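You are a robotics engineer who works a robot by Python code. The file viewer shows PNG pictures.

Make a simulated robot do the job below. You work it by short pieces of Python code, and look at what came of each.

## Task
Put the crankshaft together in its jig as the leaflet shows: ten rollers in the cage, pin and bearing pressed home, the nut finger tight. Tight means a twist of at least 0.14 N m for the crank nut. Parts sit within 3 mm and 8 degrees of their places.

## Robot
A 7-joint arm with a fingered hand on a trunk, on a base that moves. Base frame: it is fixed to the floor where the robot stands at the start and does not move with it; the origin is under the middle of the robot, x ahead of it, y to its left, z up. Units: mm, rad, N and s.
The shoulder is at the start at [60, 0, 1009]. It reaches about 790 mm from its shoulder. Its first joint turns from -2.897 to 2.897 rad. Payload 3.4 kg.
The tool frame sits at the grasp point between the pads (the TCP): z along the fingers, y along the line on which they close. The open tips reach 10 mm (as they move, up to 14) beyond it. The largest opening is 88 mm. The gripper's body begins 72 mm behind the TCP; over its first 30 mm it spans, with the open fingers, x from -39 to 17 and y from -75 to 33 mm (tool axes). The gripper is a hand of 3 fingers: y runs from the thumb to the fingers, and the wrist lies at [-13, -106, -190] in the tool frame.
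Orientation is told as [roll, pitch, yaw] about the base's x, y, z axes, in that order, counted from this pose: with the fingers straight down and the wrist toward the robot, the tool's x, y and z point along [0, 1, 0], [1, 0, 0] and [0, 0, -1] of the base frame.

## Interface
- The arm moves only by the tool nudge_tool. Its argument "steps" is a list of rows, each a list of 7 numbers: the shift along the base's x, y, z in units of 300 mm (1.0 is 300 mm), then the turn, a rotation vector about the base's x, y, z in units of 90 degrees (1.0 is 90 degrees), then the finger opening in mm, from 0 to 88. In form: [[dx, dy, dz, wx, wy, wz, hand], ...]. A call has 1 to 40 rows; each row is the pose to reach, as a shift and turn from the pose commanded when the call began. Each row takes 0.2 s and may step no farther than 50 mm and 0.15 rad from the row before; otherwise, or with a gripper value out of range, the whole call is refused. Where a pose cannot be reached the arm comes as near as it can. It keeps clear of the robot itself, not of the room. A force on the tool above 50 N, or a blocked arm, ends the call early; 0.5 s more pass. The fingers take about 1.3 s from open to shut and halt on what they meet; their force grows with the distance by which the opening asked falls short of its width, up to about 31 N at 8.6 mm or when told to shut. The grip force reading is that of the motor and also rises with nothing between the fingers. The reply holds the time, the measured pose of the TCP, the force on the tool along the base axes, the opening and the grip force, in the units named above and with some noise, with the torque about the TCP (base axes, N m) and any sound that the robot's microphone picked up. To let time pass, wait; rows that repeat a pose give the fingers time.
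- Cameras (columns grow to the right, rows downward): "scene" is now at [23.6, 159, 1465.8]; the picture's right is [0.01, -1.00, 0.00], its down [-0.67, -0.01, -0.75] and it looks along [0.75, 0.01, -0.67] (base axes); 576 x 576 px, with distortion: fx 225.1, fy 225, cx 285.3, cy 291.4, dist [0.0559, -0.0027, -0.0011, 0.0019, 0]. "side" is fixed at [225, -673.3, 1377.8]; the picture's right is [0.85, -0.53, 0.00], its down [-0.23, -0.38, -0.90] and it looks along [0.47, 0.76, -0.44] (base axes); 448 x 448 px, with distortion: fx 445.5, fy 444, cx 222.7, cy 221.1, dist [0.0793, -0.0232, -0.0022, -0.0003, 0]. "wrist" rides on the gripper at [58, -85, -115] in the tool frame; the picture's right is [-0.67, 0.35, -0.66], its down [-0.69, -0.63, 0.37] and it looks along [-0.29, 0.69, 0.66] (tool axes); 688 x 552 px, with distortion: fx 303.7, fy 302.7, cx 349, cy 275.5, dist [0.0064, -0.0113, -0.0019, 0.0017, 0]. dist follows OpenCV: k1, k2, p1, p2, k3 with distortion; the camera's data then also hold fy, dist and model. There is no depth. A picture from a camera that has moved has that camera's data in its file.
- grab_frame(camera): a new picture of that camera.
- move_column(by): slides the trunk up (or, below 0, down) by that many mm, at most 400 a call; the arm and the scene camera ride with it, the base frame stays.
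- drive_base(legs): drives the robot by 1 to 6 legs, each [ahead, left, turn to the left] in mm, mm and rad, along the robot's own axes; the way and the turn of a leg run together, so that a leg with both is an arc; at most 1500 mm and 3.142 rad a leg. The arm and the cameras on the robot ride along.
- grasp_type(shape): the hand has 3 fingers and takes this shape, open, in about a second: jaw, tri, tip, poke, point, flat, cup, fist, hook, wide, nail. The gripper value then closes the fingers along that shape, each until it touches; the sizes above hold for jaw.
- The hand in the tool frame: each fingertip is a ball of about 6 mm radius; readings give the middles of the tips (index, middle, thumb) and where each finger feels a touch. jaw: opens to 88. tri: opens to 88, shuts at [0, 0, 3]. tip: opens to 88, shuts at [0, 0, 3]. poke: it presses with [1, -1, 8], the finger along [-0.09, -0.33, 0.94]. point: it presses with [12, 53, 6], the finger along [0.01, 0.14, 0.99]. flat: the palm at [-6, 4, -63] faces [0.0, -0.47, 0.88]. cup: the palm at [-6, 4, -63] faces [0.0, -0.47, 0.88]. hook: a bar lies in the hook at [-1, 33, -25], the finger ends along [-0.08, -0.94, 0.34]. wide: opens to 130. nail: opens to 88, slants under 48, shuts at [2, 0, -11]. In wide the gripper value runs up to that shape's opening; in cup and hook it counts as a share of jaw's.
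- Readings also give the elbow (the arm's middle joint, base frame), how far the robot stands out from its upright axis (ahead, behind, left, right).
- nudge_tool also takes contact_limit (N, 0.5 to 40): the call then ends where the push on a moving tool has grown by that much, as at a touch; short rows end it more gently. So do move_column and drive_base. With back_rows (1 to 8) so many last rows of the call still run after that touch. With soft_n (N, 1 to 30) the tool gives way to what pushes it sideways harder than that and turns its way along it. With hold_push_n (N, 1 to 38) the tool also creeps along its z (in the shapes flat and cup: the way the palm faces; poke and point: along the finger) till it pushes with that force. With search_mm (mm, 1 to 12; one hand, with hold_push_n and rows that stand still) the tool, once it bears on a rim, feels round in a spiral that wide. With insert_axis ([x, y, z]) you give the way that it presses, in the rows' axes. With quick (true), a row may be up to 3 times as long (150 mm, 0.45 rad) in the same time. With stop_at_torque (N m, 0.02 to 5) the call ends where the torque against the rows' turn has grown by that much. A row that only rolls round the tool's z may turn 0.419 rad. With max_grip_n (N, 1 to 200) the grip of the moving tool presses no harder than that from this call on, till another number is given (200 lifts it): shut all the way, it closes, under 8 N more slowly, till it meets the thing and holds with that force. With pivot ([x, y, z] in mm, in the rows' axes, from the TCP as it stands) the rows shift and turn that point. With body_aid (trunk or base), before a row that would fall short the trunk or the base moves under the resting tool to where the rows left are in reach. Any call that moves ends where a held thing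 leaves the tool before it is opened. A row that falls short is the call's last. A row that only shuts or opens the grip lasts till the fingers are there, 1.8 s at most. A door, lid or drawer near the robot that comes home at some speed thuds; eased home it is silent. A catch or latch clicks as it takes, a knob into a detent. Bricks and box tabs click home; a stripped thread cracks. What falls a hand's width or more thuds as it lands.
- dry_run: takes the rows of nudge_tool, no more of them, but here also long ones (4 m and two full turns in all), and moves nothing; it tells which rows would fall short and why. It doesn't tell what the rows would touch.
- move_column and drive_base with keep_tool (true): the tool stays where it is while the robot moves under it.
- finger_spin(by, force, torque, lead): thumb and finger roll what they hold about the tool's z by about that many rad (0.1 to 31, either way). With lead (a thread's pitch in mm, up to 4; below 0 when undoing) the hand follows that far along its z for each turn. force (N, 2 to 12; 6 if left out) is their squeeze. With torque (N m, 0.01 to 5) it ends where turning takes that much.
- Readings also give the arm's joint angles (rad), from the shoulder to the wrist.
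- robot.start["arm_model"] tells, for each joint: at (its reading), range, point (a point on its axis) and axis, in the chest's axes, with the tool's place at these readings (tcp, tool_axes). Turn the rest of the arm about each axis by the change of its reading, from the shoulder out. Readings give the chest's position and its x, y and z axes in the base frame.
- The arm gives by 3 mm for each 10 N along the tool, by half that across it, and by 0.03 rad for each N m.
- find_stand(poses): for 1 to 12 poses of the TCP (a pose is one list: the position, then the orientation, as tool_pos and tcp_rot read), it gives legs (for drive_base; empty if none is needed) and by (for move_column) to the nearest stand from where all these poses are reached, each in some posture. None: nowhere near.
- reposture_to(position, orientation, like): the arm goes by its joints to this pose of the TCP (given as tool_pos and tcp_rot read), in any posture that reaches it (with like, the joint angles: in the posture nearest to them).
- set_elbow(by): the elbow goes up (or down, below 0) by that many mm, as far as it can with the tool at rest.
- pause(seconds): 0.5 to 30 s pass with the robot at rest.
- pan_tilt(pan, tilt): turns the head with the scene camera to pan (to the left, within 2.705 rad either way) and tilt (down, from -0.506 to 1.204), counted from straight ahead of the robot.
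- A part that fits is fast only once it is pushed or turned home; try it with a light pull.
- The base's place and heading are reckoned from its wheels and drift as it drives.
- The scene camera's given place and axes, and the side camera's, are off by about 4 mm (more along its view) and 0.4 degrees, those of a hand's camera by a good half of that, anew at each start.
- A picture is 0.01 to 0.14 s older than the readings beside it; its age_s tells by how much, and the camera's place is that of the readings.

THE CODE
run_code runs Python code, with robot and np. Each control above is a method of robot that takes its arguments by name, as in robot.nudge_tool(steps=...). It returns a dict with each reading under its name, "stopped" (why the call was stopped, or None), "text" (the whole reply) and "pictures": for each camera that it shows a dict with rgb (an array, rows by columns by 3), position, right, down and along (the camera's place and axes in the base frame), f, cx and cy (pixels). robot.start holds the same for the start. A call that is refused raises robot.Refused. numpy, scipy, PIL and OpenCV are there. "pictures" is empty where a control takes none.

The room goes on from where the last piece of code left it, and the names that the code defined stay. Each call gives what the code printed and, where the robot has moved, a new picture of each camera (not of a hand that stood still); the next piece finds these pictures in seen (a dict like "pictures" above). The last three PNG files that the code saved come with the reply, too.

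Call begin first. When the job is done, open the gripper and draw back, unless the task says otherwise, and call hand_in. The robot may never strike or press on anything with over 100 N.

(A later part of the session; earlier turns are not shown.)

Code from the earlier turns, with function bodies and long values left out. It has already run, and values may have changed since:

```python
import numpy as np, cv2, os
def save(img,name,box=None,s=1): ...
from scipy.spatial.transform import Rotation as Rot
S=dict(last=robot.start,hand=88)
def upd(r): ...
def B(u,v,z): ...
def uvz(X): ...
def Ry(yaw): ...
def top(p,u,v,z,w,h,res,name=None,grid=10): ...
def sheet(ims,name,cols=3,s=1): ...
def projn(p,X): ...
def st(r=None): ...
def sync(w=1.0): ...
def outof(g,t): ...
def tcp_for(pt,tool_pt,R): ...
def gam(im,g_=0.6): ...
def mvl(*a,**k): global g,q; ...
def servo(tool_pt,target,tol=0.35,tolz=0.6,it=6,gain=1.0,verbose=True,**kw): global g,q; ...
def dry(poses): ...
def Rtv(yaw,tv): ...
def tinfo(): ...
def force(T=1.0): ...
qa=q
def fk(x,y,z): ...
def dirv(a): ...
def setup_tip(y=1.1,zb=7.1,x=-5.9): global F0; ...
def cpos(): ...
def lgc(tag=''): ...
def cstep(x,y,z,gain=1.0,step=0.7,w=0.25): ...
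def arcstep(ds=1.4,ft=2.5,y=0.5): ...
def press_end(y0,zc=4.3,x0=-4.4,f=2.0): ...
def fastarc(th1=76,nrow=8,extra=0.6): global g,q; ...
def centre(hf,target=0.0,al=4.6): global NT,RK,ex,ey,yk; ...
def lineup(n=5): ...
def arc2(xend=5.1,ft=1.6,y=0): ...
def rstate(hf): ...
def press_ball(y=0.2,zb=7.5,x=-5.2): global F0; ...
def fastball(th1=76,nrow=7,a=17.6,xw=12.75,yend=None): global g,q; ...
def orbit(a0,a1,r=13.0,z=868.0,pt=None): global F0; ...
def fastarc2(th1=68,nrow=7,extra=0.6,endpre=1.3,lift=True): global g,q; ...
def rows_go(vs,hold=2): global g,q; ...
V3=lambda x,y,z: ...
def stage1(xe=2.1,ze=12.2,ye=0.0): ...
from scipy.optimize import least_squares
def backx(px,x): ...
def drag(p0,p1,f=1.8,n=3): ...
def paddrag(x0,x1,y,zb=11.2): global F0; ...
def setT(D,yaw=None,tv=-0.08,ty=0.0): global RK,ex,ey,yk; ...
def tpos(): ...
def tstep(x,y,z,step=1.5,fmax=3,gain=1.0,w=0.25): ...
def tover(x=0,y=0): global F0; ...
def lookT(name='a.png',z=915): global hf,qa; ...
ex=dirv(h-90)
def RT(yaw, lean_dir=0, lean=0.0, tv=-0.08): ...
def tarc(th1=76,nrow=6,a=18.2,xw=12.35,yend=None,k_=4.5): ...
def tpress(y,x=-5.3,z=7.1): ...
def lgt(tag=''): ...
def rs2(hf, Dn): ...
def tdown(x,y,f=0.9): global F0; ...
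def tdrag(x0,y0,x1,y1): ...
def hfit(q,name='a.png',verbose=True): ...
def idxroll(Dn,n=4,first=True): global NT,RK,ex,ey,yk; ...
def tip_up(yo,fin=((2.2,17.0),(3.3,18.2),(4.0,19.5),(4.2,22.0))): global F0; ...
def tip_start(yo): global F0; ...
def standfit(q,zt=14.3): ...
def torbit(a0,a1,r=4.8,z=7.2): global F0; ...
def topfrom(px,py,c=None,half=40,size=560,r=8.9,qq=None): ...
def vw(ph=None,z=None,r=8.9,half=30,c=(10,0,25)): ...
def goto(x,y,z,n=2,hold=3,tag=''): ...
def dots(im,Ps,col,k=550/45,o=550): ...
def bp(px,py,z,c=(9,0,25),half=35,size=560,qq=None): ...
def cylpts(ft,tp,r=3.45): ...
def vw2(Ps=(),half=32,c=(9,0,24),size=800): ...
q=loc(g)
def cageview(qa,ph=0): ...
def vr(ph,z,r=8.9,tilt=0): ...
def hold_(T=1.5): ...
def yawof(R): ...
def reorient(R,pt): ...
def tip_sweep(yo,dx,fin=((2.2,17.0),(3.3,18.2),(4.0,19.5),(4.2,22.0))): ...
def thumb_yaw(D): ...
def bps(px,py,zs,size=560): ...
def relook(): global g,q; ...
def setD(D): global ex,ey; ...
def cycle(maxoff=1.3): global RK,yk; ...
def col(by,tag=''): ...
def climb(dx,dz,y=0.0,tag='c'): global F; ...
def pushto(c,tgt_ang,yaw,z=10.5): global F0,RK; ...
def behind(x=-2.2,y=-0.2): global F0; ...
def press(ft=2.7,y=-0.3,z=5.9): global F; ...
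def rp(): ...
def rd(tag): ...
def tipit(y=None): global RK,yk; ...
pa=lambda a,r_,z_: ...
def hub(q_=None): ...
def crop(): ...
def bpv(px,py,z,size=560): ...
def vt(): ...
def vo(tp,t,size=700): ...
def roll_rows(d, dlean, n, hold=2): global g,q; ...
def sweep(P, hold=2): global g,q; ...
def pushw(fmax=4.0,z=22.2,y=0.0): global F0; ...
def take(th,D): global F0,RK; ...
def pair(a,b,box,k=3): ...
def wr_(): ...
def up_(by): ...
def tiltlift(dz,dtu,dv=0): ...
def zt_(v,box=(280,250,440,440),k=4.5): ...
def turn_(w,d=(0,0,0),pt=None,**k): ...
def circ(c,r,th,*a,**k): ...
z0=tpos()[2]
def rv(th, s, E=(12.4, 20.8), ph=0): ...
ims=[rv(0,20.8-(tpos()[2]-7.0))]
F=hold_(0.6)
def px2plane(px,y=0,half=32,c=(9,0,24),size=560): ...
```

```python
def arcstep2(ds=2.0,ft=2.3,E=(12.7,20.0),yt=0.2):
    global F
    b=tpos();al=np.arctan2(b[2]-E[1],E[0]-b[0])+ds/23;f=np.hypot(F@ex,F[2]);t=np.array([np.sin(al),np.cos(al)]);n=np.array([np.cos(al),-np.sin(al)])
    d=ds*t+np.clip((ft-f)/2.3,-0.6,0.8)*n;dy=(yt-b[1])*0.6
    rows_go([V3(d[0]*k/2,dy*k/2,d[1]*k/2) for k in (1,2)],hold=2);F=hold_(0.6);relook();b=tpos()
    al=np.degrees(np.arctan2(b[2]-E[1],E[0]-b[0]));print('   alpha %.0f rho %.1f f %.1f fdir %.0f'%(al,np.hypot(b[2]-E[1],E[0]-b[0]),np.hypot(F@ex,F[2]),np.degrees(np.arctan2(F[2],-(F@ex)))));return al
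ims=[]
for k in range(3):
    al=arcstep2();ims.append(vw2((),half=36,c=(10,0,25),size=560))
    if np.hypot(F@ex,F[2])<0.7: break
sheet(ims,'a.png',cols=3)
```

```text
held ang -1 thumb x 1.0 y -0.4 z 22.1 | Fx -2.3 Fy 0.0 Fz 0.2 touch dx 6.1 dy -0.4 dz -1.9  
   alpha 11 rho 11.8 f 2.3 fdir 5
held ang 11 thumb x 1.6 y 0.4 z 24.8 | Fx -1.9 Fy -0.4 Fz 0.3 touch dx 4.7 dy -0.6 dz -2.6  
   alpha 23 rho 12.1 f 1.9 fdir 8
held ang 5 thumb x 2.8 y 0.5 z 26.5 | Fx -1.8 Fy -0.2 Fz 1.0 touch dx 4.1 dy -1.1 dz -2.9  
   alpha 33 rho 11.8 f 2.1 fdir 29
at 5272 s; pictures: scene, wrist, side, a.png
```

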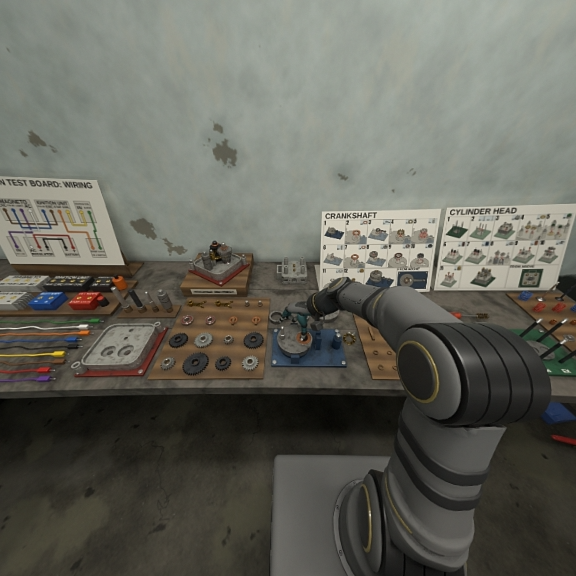

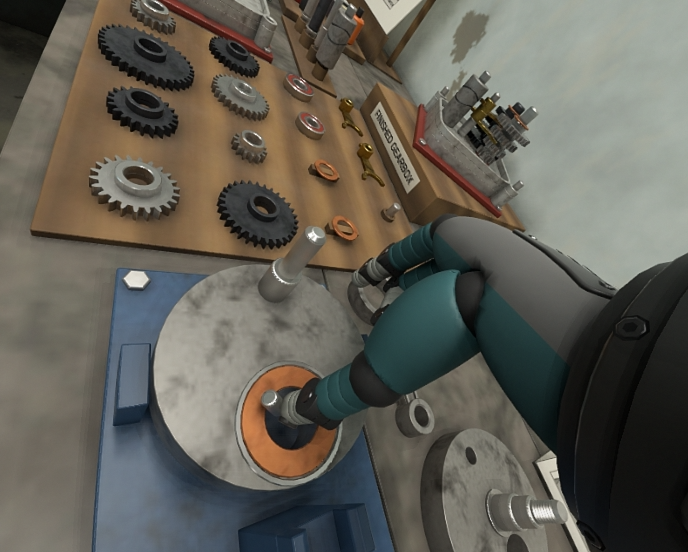

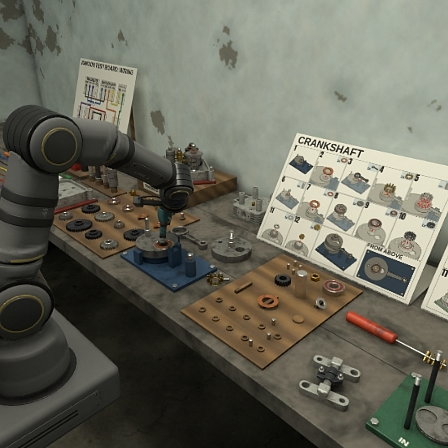

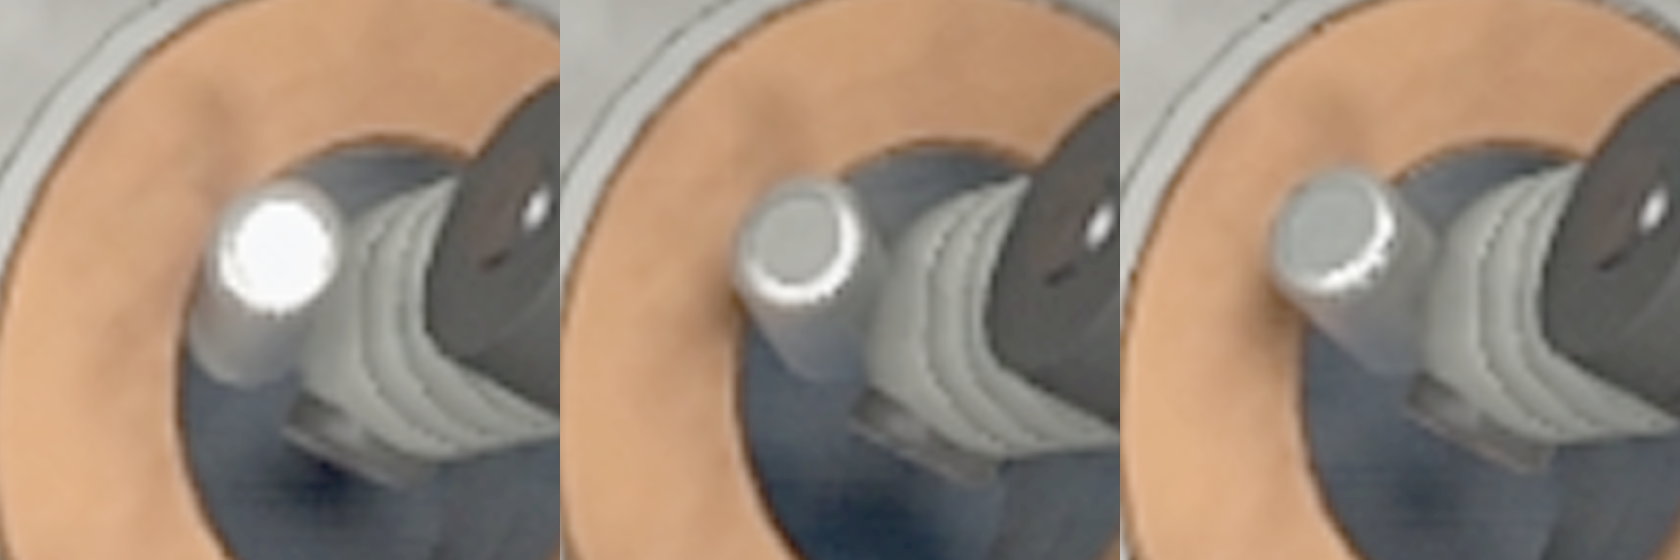

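```python
print([px2plane((212,232),y,36,(10,0,25)).round(1) for y in (0,0.5,-0.5)])
ims=[]
for k in range(3):
    al=arcstep2(ds=1.9,ft=2.0,E=(12.8,20.3),yt=0.2);ims.append(vw2((),half=36,c=(13,0,25),size=560))
    if np.hypot(F@ex,F[2])<0.7: break
sheet(ims,'a.png',cols=3)
```

```text
[array([14.8, 26.7]), array([15.2, 28. ]), array([14.5, 25.3])]
held ang 4 thumb x 3.3 y 0.1 z 28.1 | Fx -1.3 Fy -0.1 Fz 0.9 touch dx 5.2 dy -0.8 dz -3.6  
   alpha 39 rho 12.4 f 1.6 fdir 35
held ang -2 thumb x 5.5 y -0.1 z 30.1 | Fx -2.0 Fy 0.1 Fz 1.6 touch dx 2.8 dy -0.5 dz -4.1  
   alpha 53 rho 12.2 f 2.6 fdir 38
held ang 5 thumb x 6.5 y 0.4 z 30.4 | Fx -1.5 Fy -0.1 Fz 1.9 touch dx 1.7 dy 0.4 dz -4.5  
   alpha 59 rho 12.1 f 2.4 fdir 53
at 5277 s; pictures: scene, wrist, side, a.png
```

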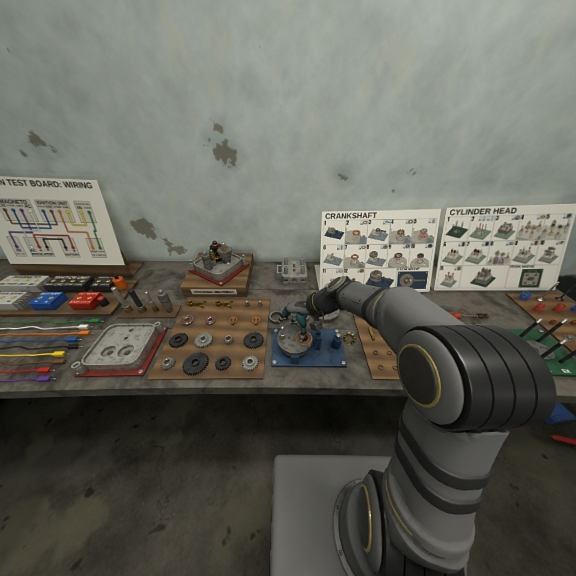

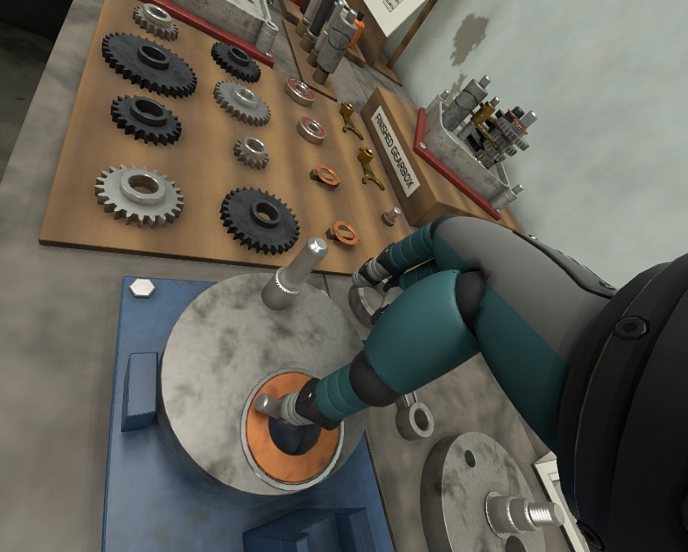

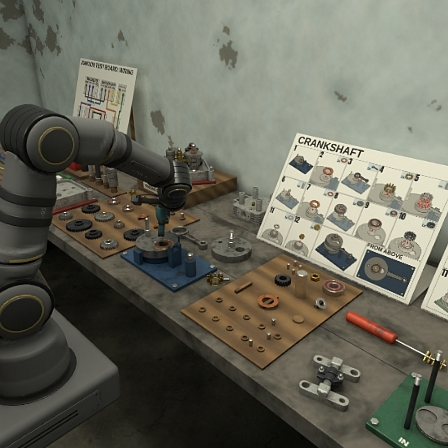

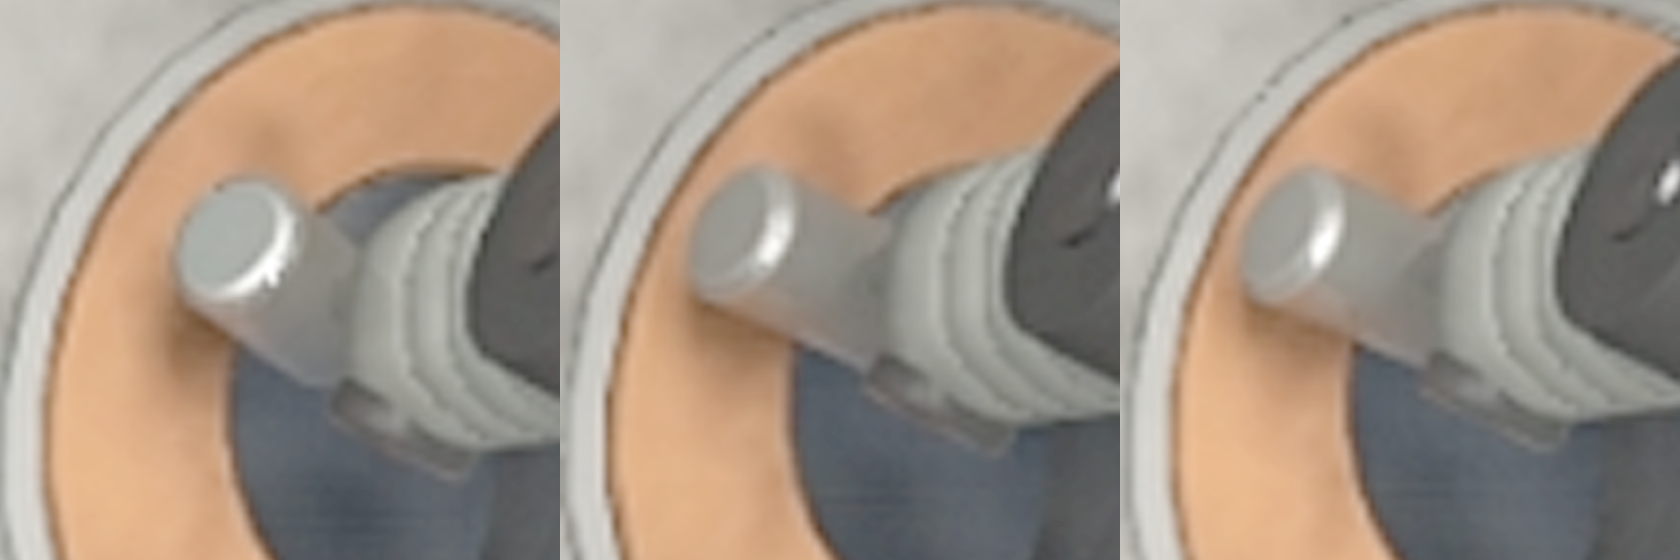

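```python
print([px2plane((166,235),y,36,(13,0,25)).round(1) for y in (0,0.5,-0.5)])
def rv2(th,s,E=(12.9,21.3),ph=0):
    t=np.radians(th);a=np.array([np.sin(t),0,np.cos(t)]);n=np.array([-np.cos(t),0,np.sin(t)]);c=np.array([E[0],0,E[1]])+3.45*n
    Rz=Rot.from_rotvec([0,0,np.radians(ph)]).as_matrix();return vw2(cylpts(Rz@(c-s*a),Rz@(c+(14.2-s)*a)),size=560,half=36,c=(13,0,25))
sheet([rv2(62,4.5),rv2(66,6),rv2(70,6,ph=-2)],'a.png',cols=3)
```

```text
[array([19.4, 23.5]), array([19.7, 24.9]), array([19.1, 22.1])]
at 5277 s; pictures: a.png
```

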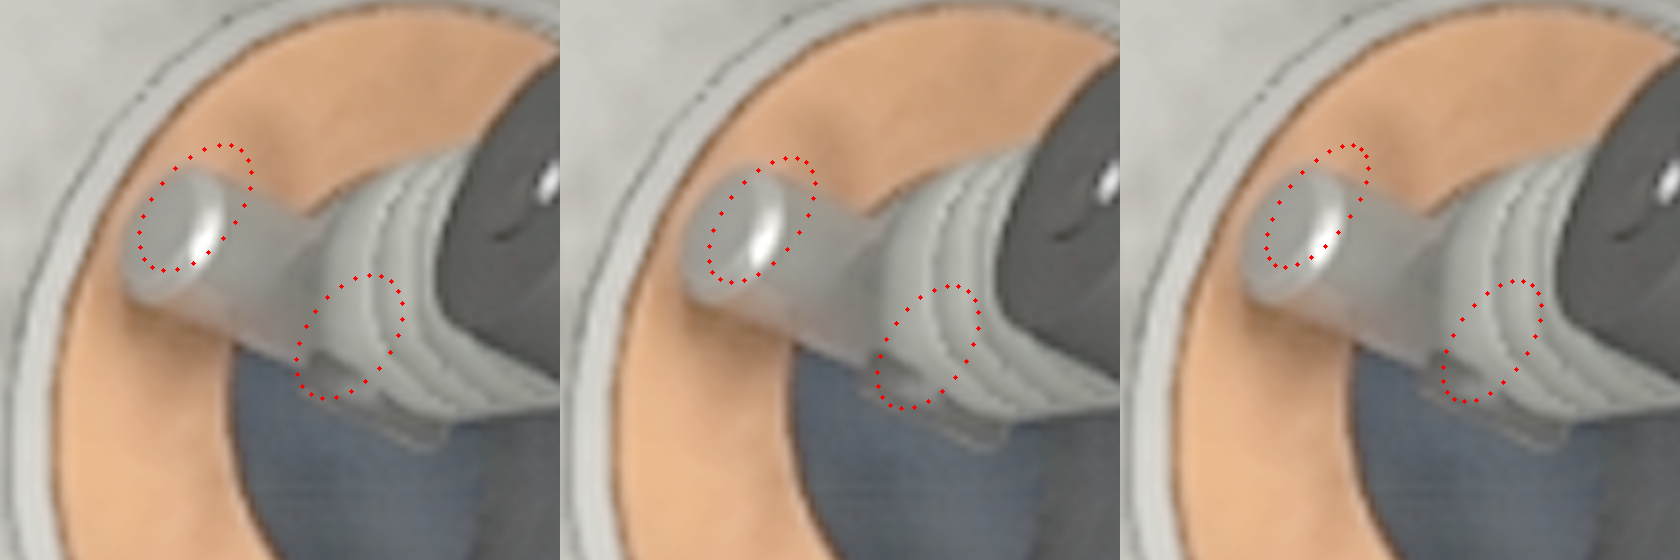

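```python
ims=[]
for k in range(2):
    al=arcstep2(ds=1.7,ft=1.5,E=(12.9,20.6),yt=0.5);ims.append(vw2((),half=36,c=(13,0,25),size=560))
    if np.hypot(F@ex,F[2])<0.6: break
sheet(ims,'a.png',cols=2)
```

```text
held ang -2 thumb x 8.5 y 0.4 z 32.2 | Fx -0.8 Fy 0.0 Fz 1.8 touch dx 2.2 dy -0.0 dz -5.7  
   alpha 71 rho 12.5 f 2.0 fdir 66
held ang 21 thumb x 10.1 y 0.7 z 32.8 | Fx -0.8 Fy -0.3 Fz 1.7 touch dx 0.6 dy -0.2 dz -6.2  
   alpha 77 rho 12.6 f 1.9 fdir 65
at 5281 s; pictures: scene, wrist, side, a.png
```

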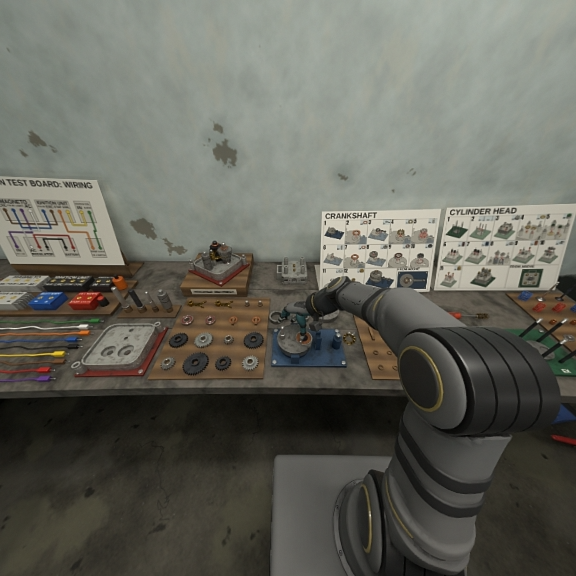

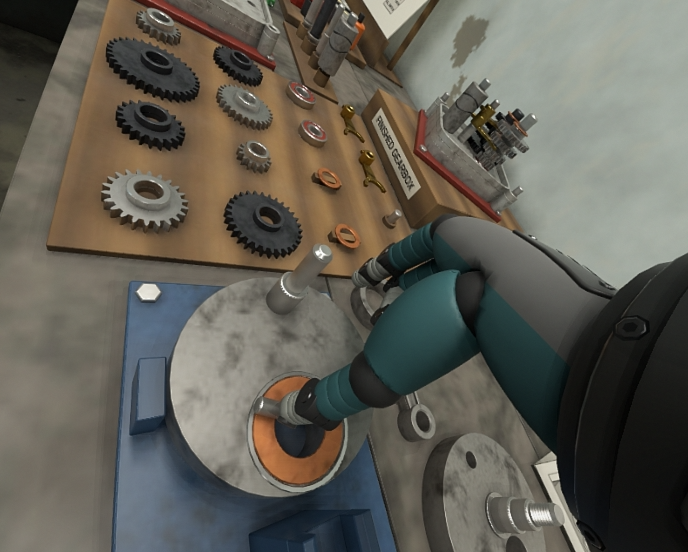

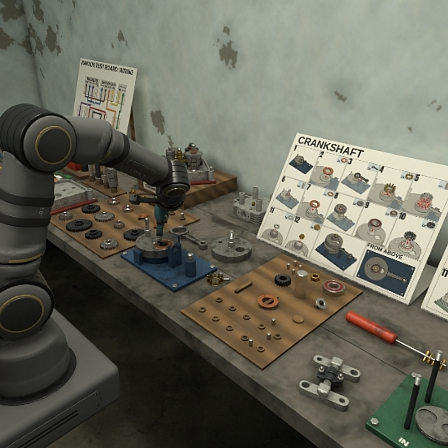

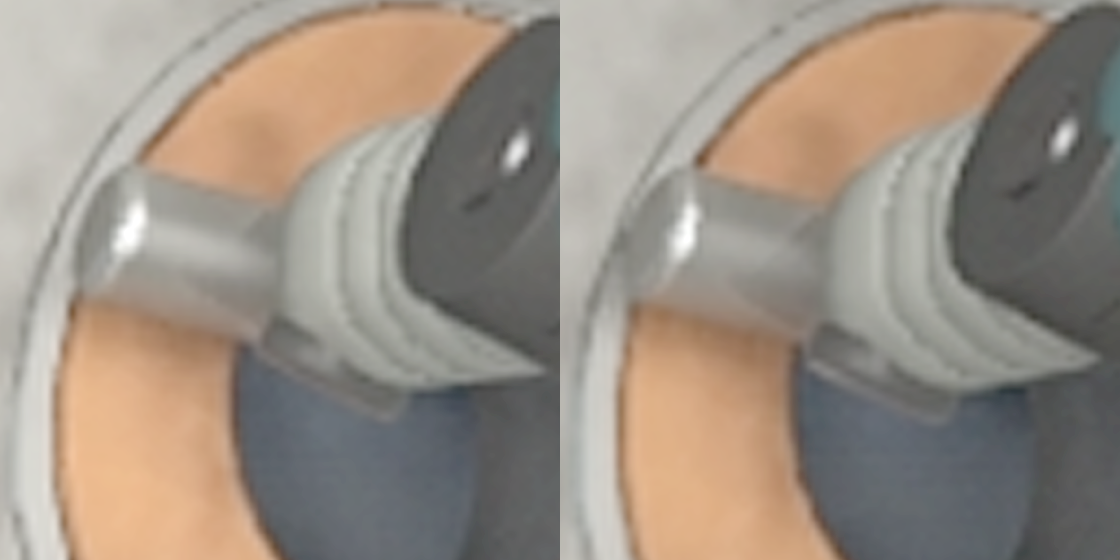

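```python
ims=[]
for by in (1.0,1.0,3.0): col(by);ims.append(vw2((),half=46,c=(13,0,25),size=500))
mvl(d=(0,0,20),step=4,max_grip_n=20);lookT(None)
sheet(ims,'a.png',cols=3); save(gam(top(qa,628,75,855.8,70,70,11,grid=5),0.85),'b.png')
```

```text
thumb x 10.7 y 0.4 z 33.3 | Fx -0.4 Fy 0.3 Fz 1.1 touch dx 0.9 dy -0.6 dz -7.0  
 thumb x 9.9 y 0.4 z 33.9 | Fx 0.5 Fy 0.0 Fz 0.4   
 thumb x 10.2 y 0.3 z 37.2 | Fx -0.2 Fy 0.2 Fz -0.0   
c [-7.8  6.3] head 58 along 1.2 off 10.0 len 2.9 wid 0.6 dn -1.5
at 5288 s; pictures: scene, wrist, side, a.png, b.png
```

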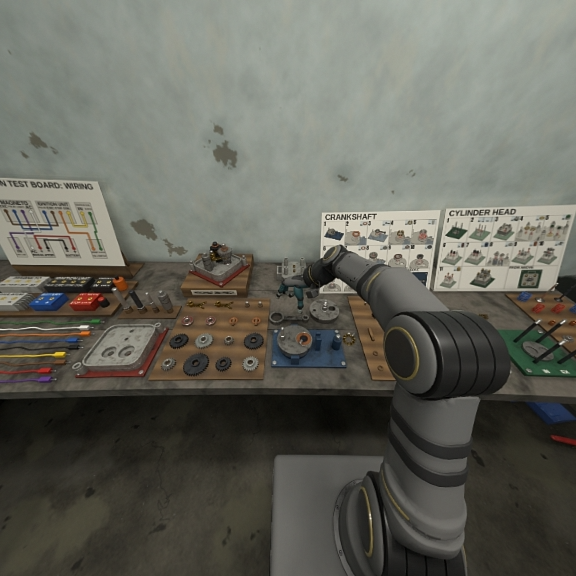

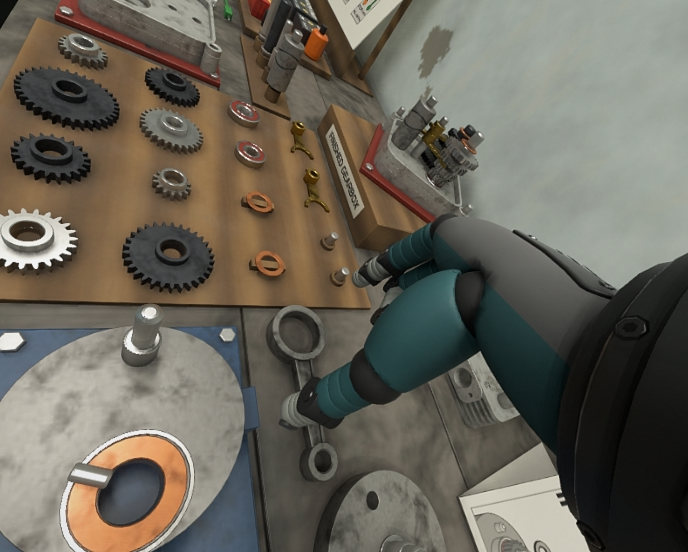

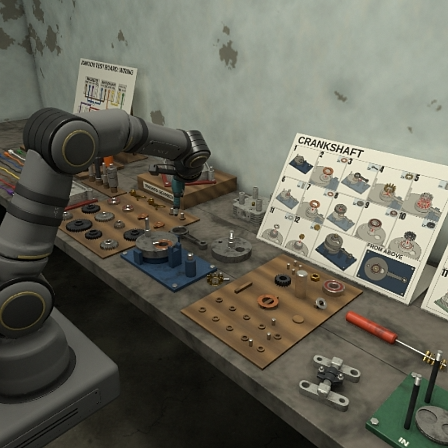

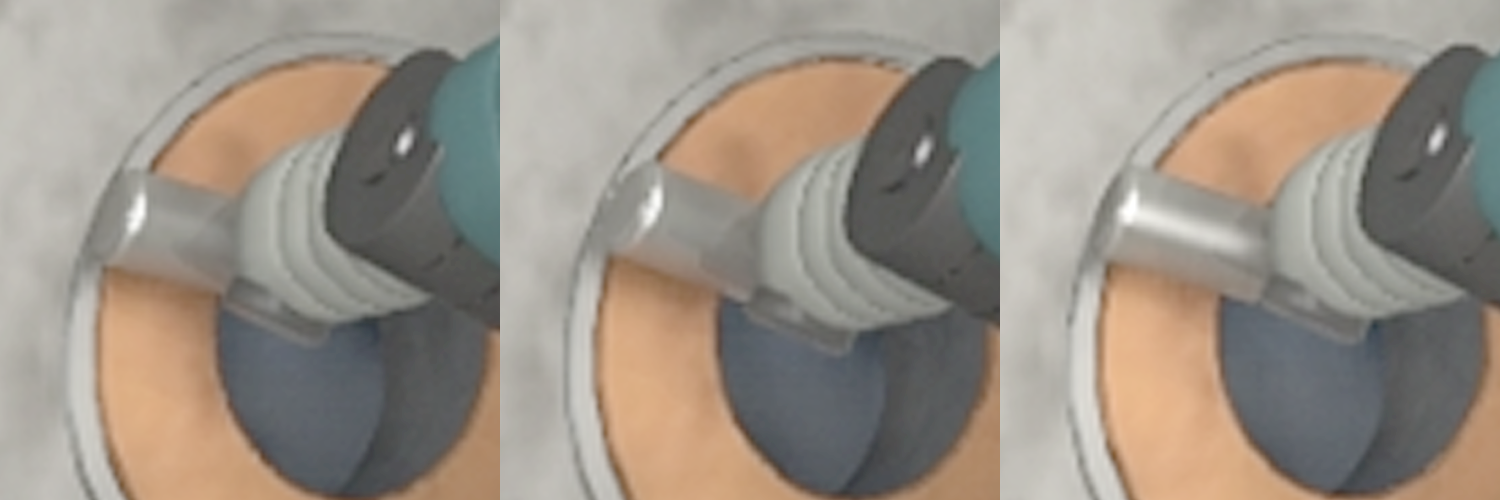

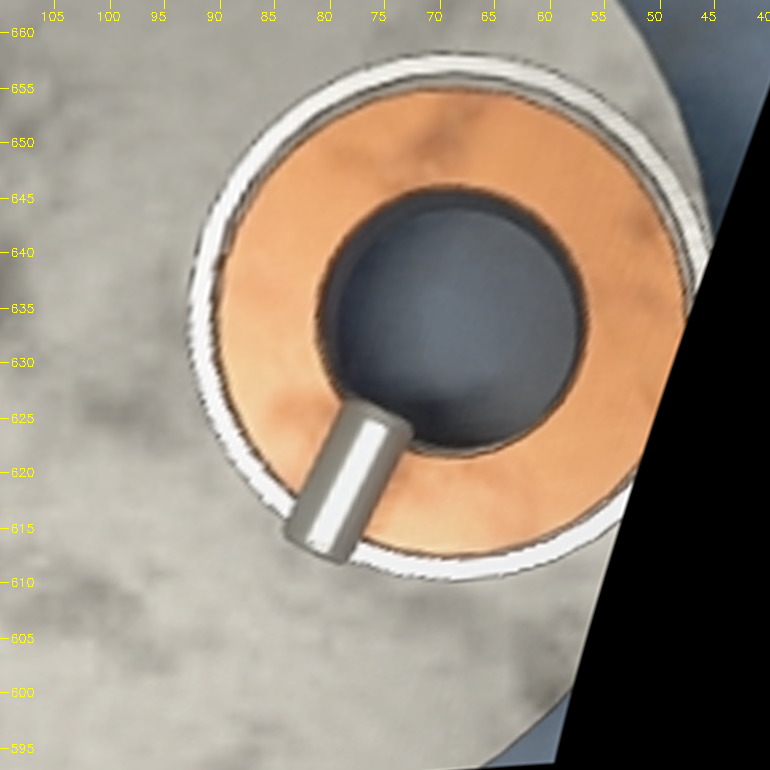

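```python
mvl(d=(0,0,15));r=upd(robot.grasp_type(shape='nail'));S['hand']=88;sync();mvl(hand=18,hold=3,max_grip_n=20);print(S['last']['fingertips'])
RC=np.array([619.25,78.35,855.75]);R_=Rtv(np.radians(55),-0.04);PP=np.array([2.0,-0.6,-7.8]);GR=RC+3.3*dirv(155)
mvl(tcp_for(GR+[0,0,60],PP,R_),R_);mvl(d=GR+[0,0,14]-outof(q,PP),step=8,contact_limit=3);servo(PP,GR+[0,0,12],tol=0.6,tolz=1.5,it=3,verbose=False);F0=force(1.0)
mvl(d=GR+[0,0,1]-outof(q,PP),step=3,contact_limit=2);servo(PP,GR,tol=0.6,tolz=0.4,it=5,contact_limit=2);wr_();st();q1=q
save(zt_(q,(250,250,430,450),4),'a.png')
```

```text
[[1.9, 14.1, -11.7], [-7.3, -2.4, -38.3], [1.7, -15.8, -11.9]]
  err [ 0.46 -0.44 -0.22] sig 0.08
  err [-0.93 -0.22 -0.72] sig 0.07
  err [1.18 0.46 0.73] sig 0.07
  err [-0.53 -0.11 -0.04] sig 0.07
F [ 0.1  0.  -0.1] T [-0.05, -0.02, -0.02] p [616.75  79.84 855.73] tips [1.9, 14.1, -11.7] [1.7, -15.8, -11.9]
t 5302.4 gap 18.8 grip 0.1 tips [[1.9, 14.1, -11.7], [-7.3, -2.4, -38.3], [1.7, -15.8, -11.9]] touch None F [0.16, -0.04, -0.17] T [-0.05, -0.02, -0.02] stop None
at 5302 s; pictures: scene, wrist, side, a.png
```

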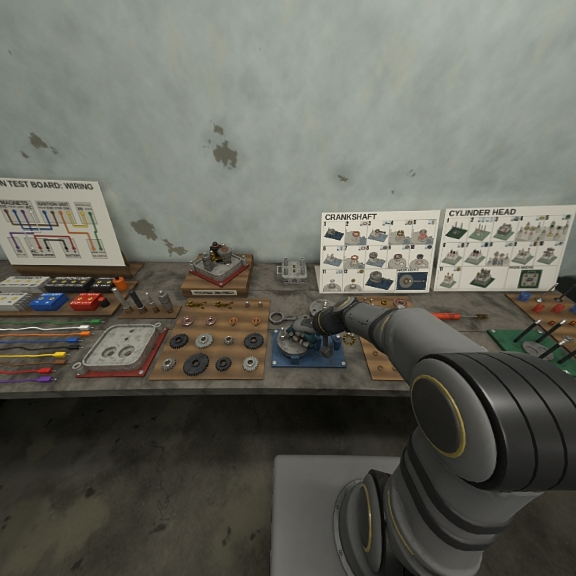

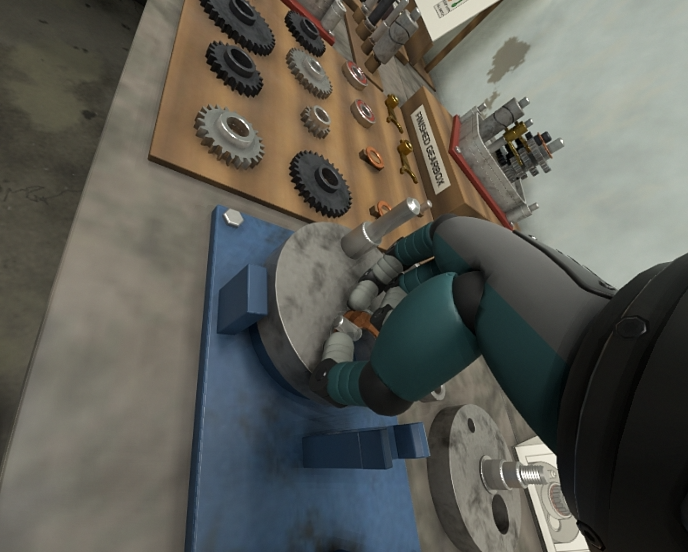

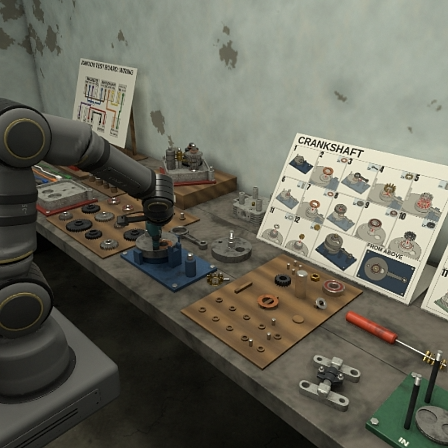

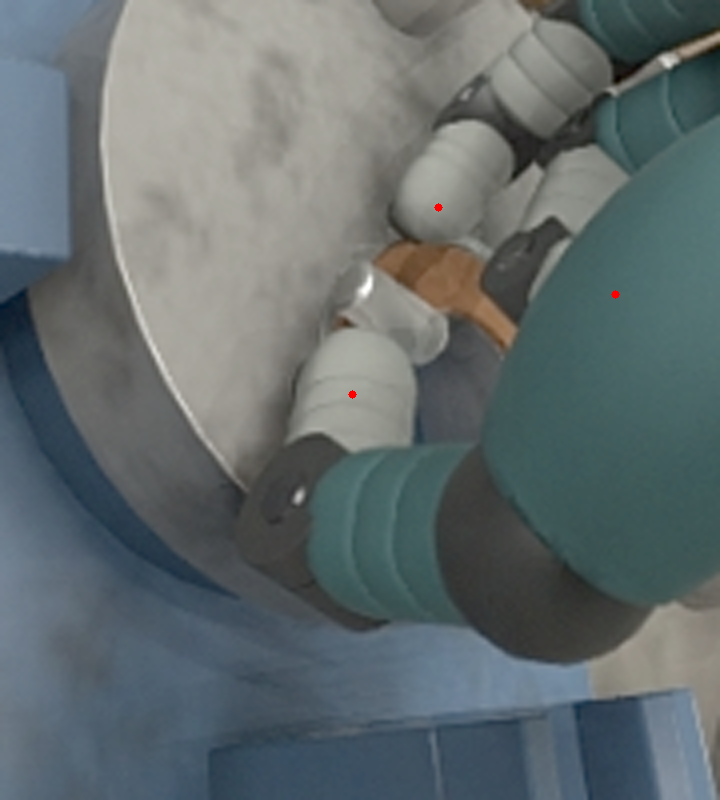

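```python
r=upd(robot.move_column(by=-0.7));S['cp']=S['cp']+[0,0,-0.7];wr_()
mvl(hand=0,max_grip_n=3.5,hold=6);st();q1=q;up_(4);st();q2=q
sheet([zt_(v,(280,270,410,400),5) for v in (q1,q2)],'a.png',cols=2)
```

```text
F [-0.1 -0.1  0.3] T [0.01, -0.03, 0.02] p [616.37  80.19 854.77] tips [1.9, 14.1, -11.7] [1.7, -15.8, -11.9]
t 5305.9 gap 1.5 grip 3.1 tips [[4.3, 5.0, -9.4], [-6.9, -2.8, -44.5], [2.6, -9.5, -12.1]] touch [[3.3, 1.1, -9.3], None, [3.1, -5.7, -10.5]] F [0.08, -0.1, 1.13] T [0.01, 0.01, 0.03] stop None
F [-0.   0.1 -0.2] T [0.0, 0.03, 0.0] p [616.55  80.44 859.  ] tips [4.3, 5.0, -9.4] [2.6, -9.5, -12.1]
t 5307.4 gap 1.2 grip 3.5 tips [[4.3, 5.0, -9.4], [-6.9, -2.8, -44.5], [2.6, -9.5, -12.1]] touch [[2.9, 1.0, -8.2], None, [2.4, -5.2, -9.1]] F [0.07, 0.06, -0.27] T [0.0, 0.03, 0.0] stop None
at 5307 s; pictures: scene, wrist, side, a.png
```

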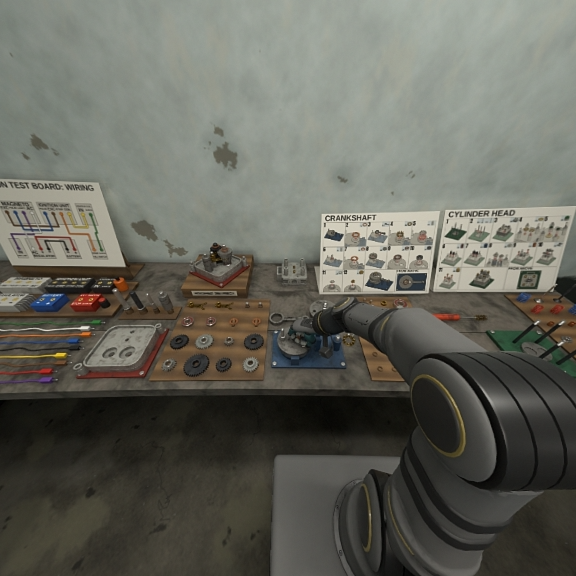

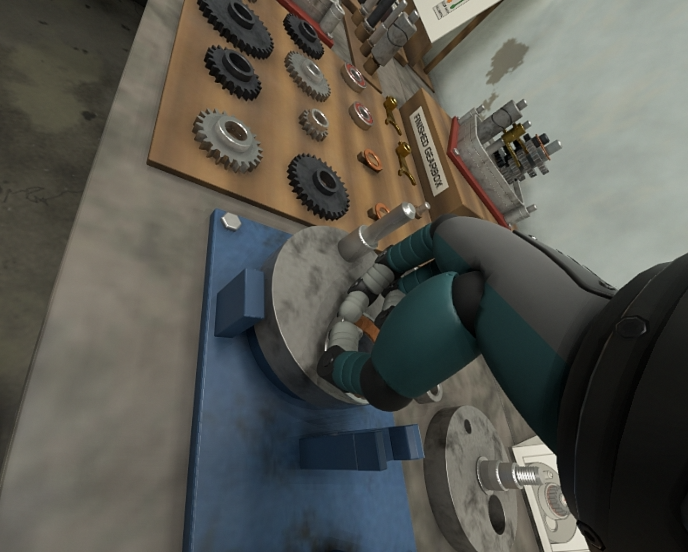

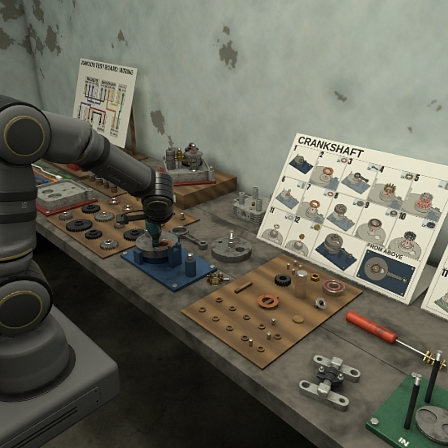

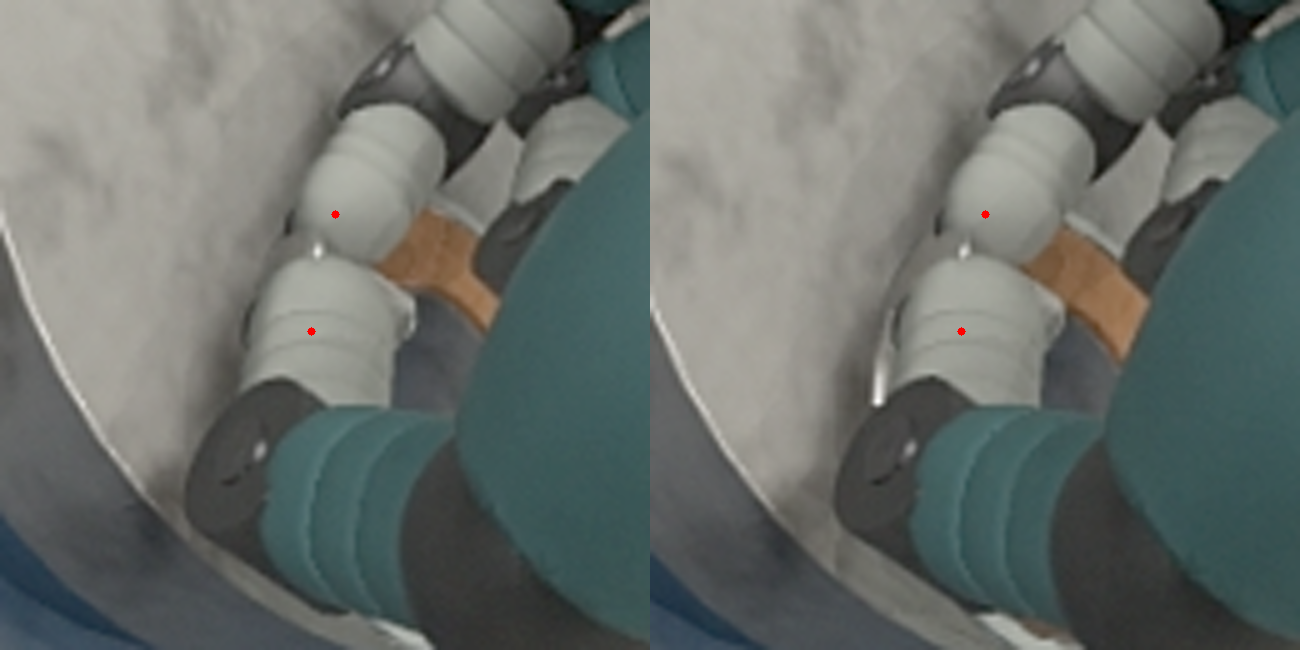

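```python
mvl(d=(-18,8,14),step=6);mvl(d=(0,0,60),step=15);tinfo()
FT_=np.array([-7.9,-2.1,-8.4])
def Rside(phi,roll): return Rot.from_rotvec([0,0,np.radians(phi-90)]).as_matrix()@Ry(0)@Rot.from_rotvec([0,-np.radians(roll),0]).as_matrix()
for s in (1,-1): print(uvz(Rside(0,80*s)[:,0]),uvz(Rside(0,80*s)[:,2]))
```

```text
t 5310.2 gap 1.2 grip 3.4 tips [ 4.3  5.  -9.4] [  2.6  -9.5 -12.1] touch [[3.5, 0.7, -8.4], None, [3.2, -5.3, -8.2]] F [-0.17, 0.04, 0.61] 
[ 0.17  0.   -0.98] [-0.98 -0.   -0.17]
[0.17 0.   0.98] [ 0.98  0.   -0.17]
at 5310 s; pictures: scene, wrist, side
```

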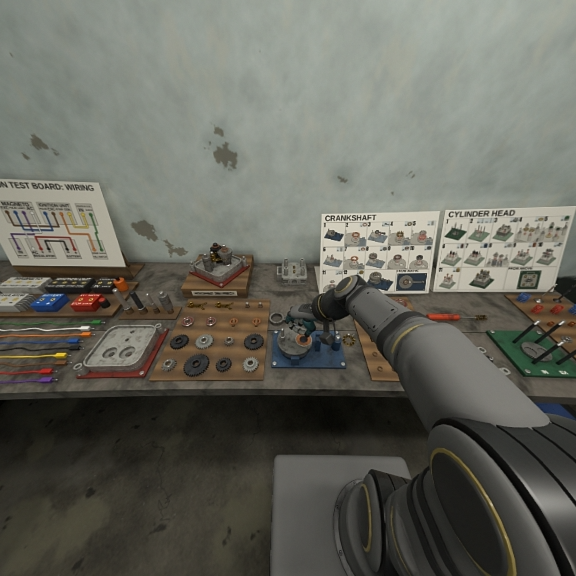

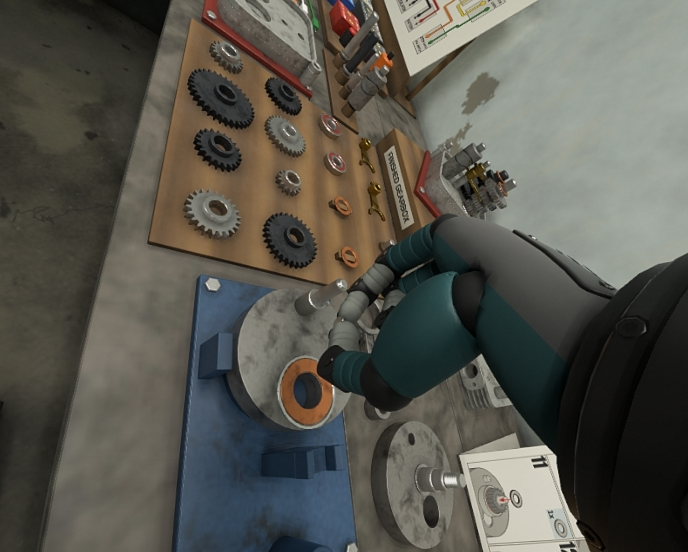

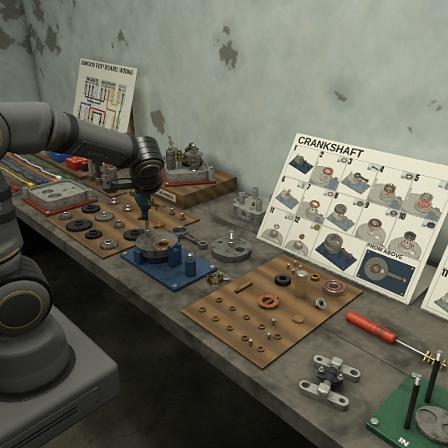

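```python
def Rside(phi,roll): return Rot.from_rotvec([0,0,np.radians(phi-90)]).as_matrix()@Ry(0)@Rot.from_rotvec([0,np.radians(roll),0]).as_matrix()
for phi in (-30,0,30,60,90):
    ST=np.array([598,100,852.0]);R1=Rside(phi,0);R2=Rside(phi,80)
    print('--',phi);dry([(tcp_for(ST+[0,0,110],FT_,Rside((phi+145)/2,0)),Rside((phi+145)/2,0)),(tcp_for(ST+[0,0,110],FT_,R1),R1),(tcp_for(ST+[0,0,80],FT_,R2),R2),(tcp_for(ST,FT_,R2),R2)])
```

```text
-- -30
would fall short: row 3, 4 (row 3: the arm would meet the robot's body; short by 3.0 mm and 0.367 rad; another posture of the arm reaches the last pose; with body_aid the robot looks for a place from which the rows are in reach)
fingertips at the last pose, as now bent (base frame): [[559.0, 223.0, 864.0], [527.0, 242.0, 860.0], [561.0, 237.0, 863.0]]
-- 0
would fall short: row 3, 4 (row 3: the arm would meet the robot's body; short by 5.0 mm and 0.646 rad; another posture of the arm reaches the last pose; with body_aid the robot looks for a place from which the rows are in reach)
fingertips at the last pose, as now bent (base frame): [[563.0, 223.0, 864.0], [526.0, 223.0, 860.0], [558.0, 236.0, 863.0]]
-- 30
would fall short: row 3, 4 (row 3: joint 4, 7 at its end (1 is at the shoulder); short by 6.0 mm and 0.541 rad; the last pose is in reach with the trunk moved by -200.0 mm; with body_aid the robot looks for a place from which the rows are in reach)
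fingertips at the last pose, as now bent (base frame): [[566.0, 225.0, 864.0], [534.0, 206.0, 860.0], [555.0, 234.0, 863.0]]
-- 60
would fall short: row 3, 4 (row 3: joint 4 at its end (1 is at the shoulder); short by 7.0 mm and 0.663 rad; the last pose is in reach with the trunk moved by 100.0 mm; with body_aid the robot looks for a place from which the rows are in reach)
fingertips at the last pose, as now bent (base frame): [[568.0, 229.0, 864.0], [550.0, 196.0, 860.0], [554.0, 230.0, 863.0]]
-- 90
every row is in reach
fingertips at the last pose, as now bent (base frame): [[568.0, 232.0, 864.0], [568.0, 195.0, 860.0], [555.0, 227.0, 863.0]]
at 5310 s; pictures: scene, wrist, side
```

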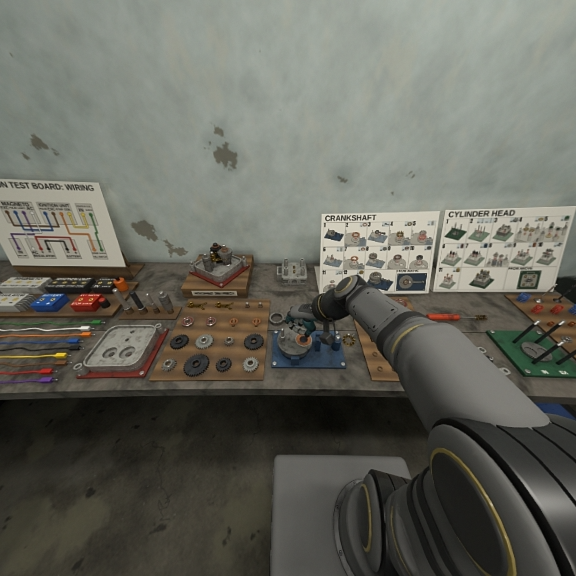

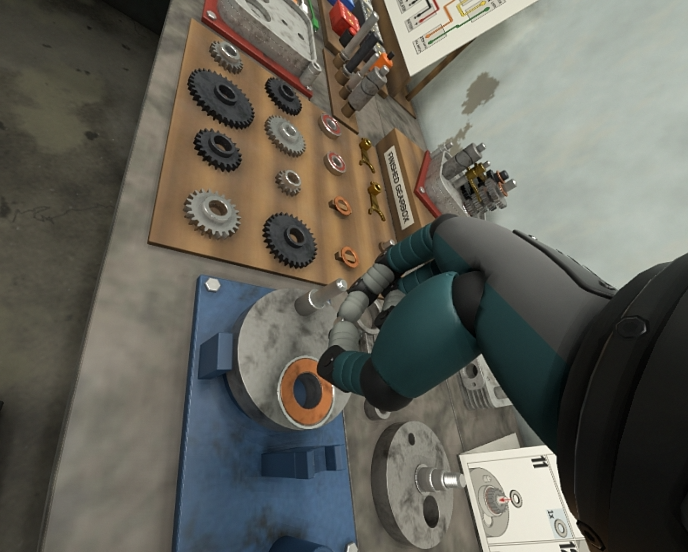

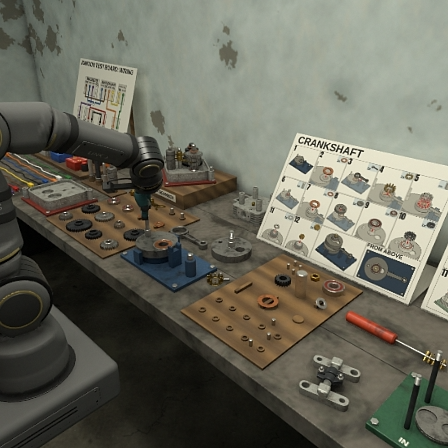

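```python
Rm=Rside(100,0);mvl(tcp_for((598,85,960),FT_,Rm),Rm,step=20);tinfo()
r=upd(robot.move_column(by=-200.0,keep_tool=True));sync();print(r['joint angles'],r['chest position'],r['elbow'],r['stopped']);tinfo()
for phi in (0,15,30,40):
    ST=np.r_[np.array([636,100])-42*dirv(phi)[:2],852.0];R1=Rside(phi/2+50,40);R2=Rside(phi,78)
    print('--',phi,ST);dry([(tcp_for(ST+[0,0,100],FT_,R1),R1),(tcp_for(ST+[0,0,60],FT_,R2),R2),(tcp_for(ST,FT_,R2),R2),(tcp_for(ST-30*dirv(phi),FT_,R2),R2)])
```

```text
t 5312.2 gap 1.2 grip 3.8 tips [ 4.3  5.  -9.4] [  2.6  -9.5 -12.1] touch [[3.1, 1.4, -7.6], None, [2.8, -4.7, -8.4]] F [0.12, -0.02, -0.16] 
[0.599, -0.316, 0.703, 1.464, 0.227, 1.269, -0.021] [198.9, 6.3, 749.6] [213.4, 57.3, 1006.5] None
  t 5315.7 gap 1.1 grip 3.7 tips [ 4.3  5.  -9.4] [  2.6  -9.5 -12.1] touch [[1.6, 1.5, -7.0], None, [1.5, -5.0, -8.2]] F [0.1, 0.2, 0.6] 
-- 0 [594. 100. 852.]
would fall short: row 2, 3, 4 (row 2: the arm would meet the robot's body; short by 5.0 mm and 0.157 rad; another posture of the arm reaches the last pose; with body_aid the robot looks for a place from which the rows are in reach)
fingertips at the last pose, as now bent (base frame): [[530.0, 216.0, 864.0], [493.0, 216.0, 860.0], [525.0, 229.0, 862.0]]
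-- 15 [595.43  89.13 852.  ]
would fall short: row 2, 3, 4 (row 2: the arm would meet the robot's body; short by 4.0 mm and 0.14 rad; another posture of the arm reaches the last pose; with body_aid the robot looks for a place from which the rows are in reach)
fingertips at the last pose, as now bent (base frame): [[539.0, 199.0, 864.0], [503.0, 189.0, 860.0], [530.0, 211.0, 862.0]]
-- 30 [599.63  79.   852.  ]
would fall short: row 2, 3, 4 (row 2: the arm would meet the robot's body; short by 3.0 mm and 0.087 rad; the last pose is in reach with the trunk moved by -50.0 mm; with body_aid the robot looks for a place from which the rows are in reach)
fingertips at the last pose, as now bent (base frame): [[551.0, 185.0, 864.0], [519.0, 166.0, 860.0], [539.0, 194.0, 862.0]]
-- 40 [603.83  73.   852.  ]
would fall short: row 3, 4 (row 3: the arm would meet the robot's body; short by 60.0 mm and 0.035 rad; the last pose is in reach with the trunk moved by -100.0 mm; with body_aid the robot looks for a place from which the rows are in reach)
fingertips at the last pose, as now bent (base frame): [[561.0, 178.0, 864.0], [532.0, 154.0, 860.0], [548.0, 184.0, 862.0]]
at 5316 s; pictures: scene, wrist, side
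```

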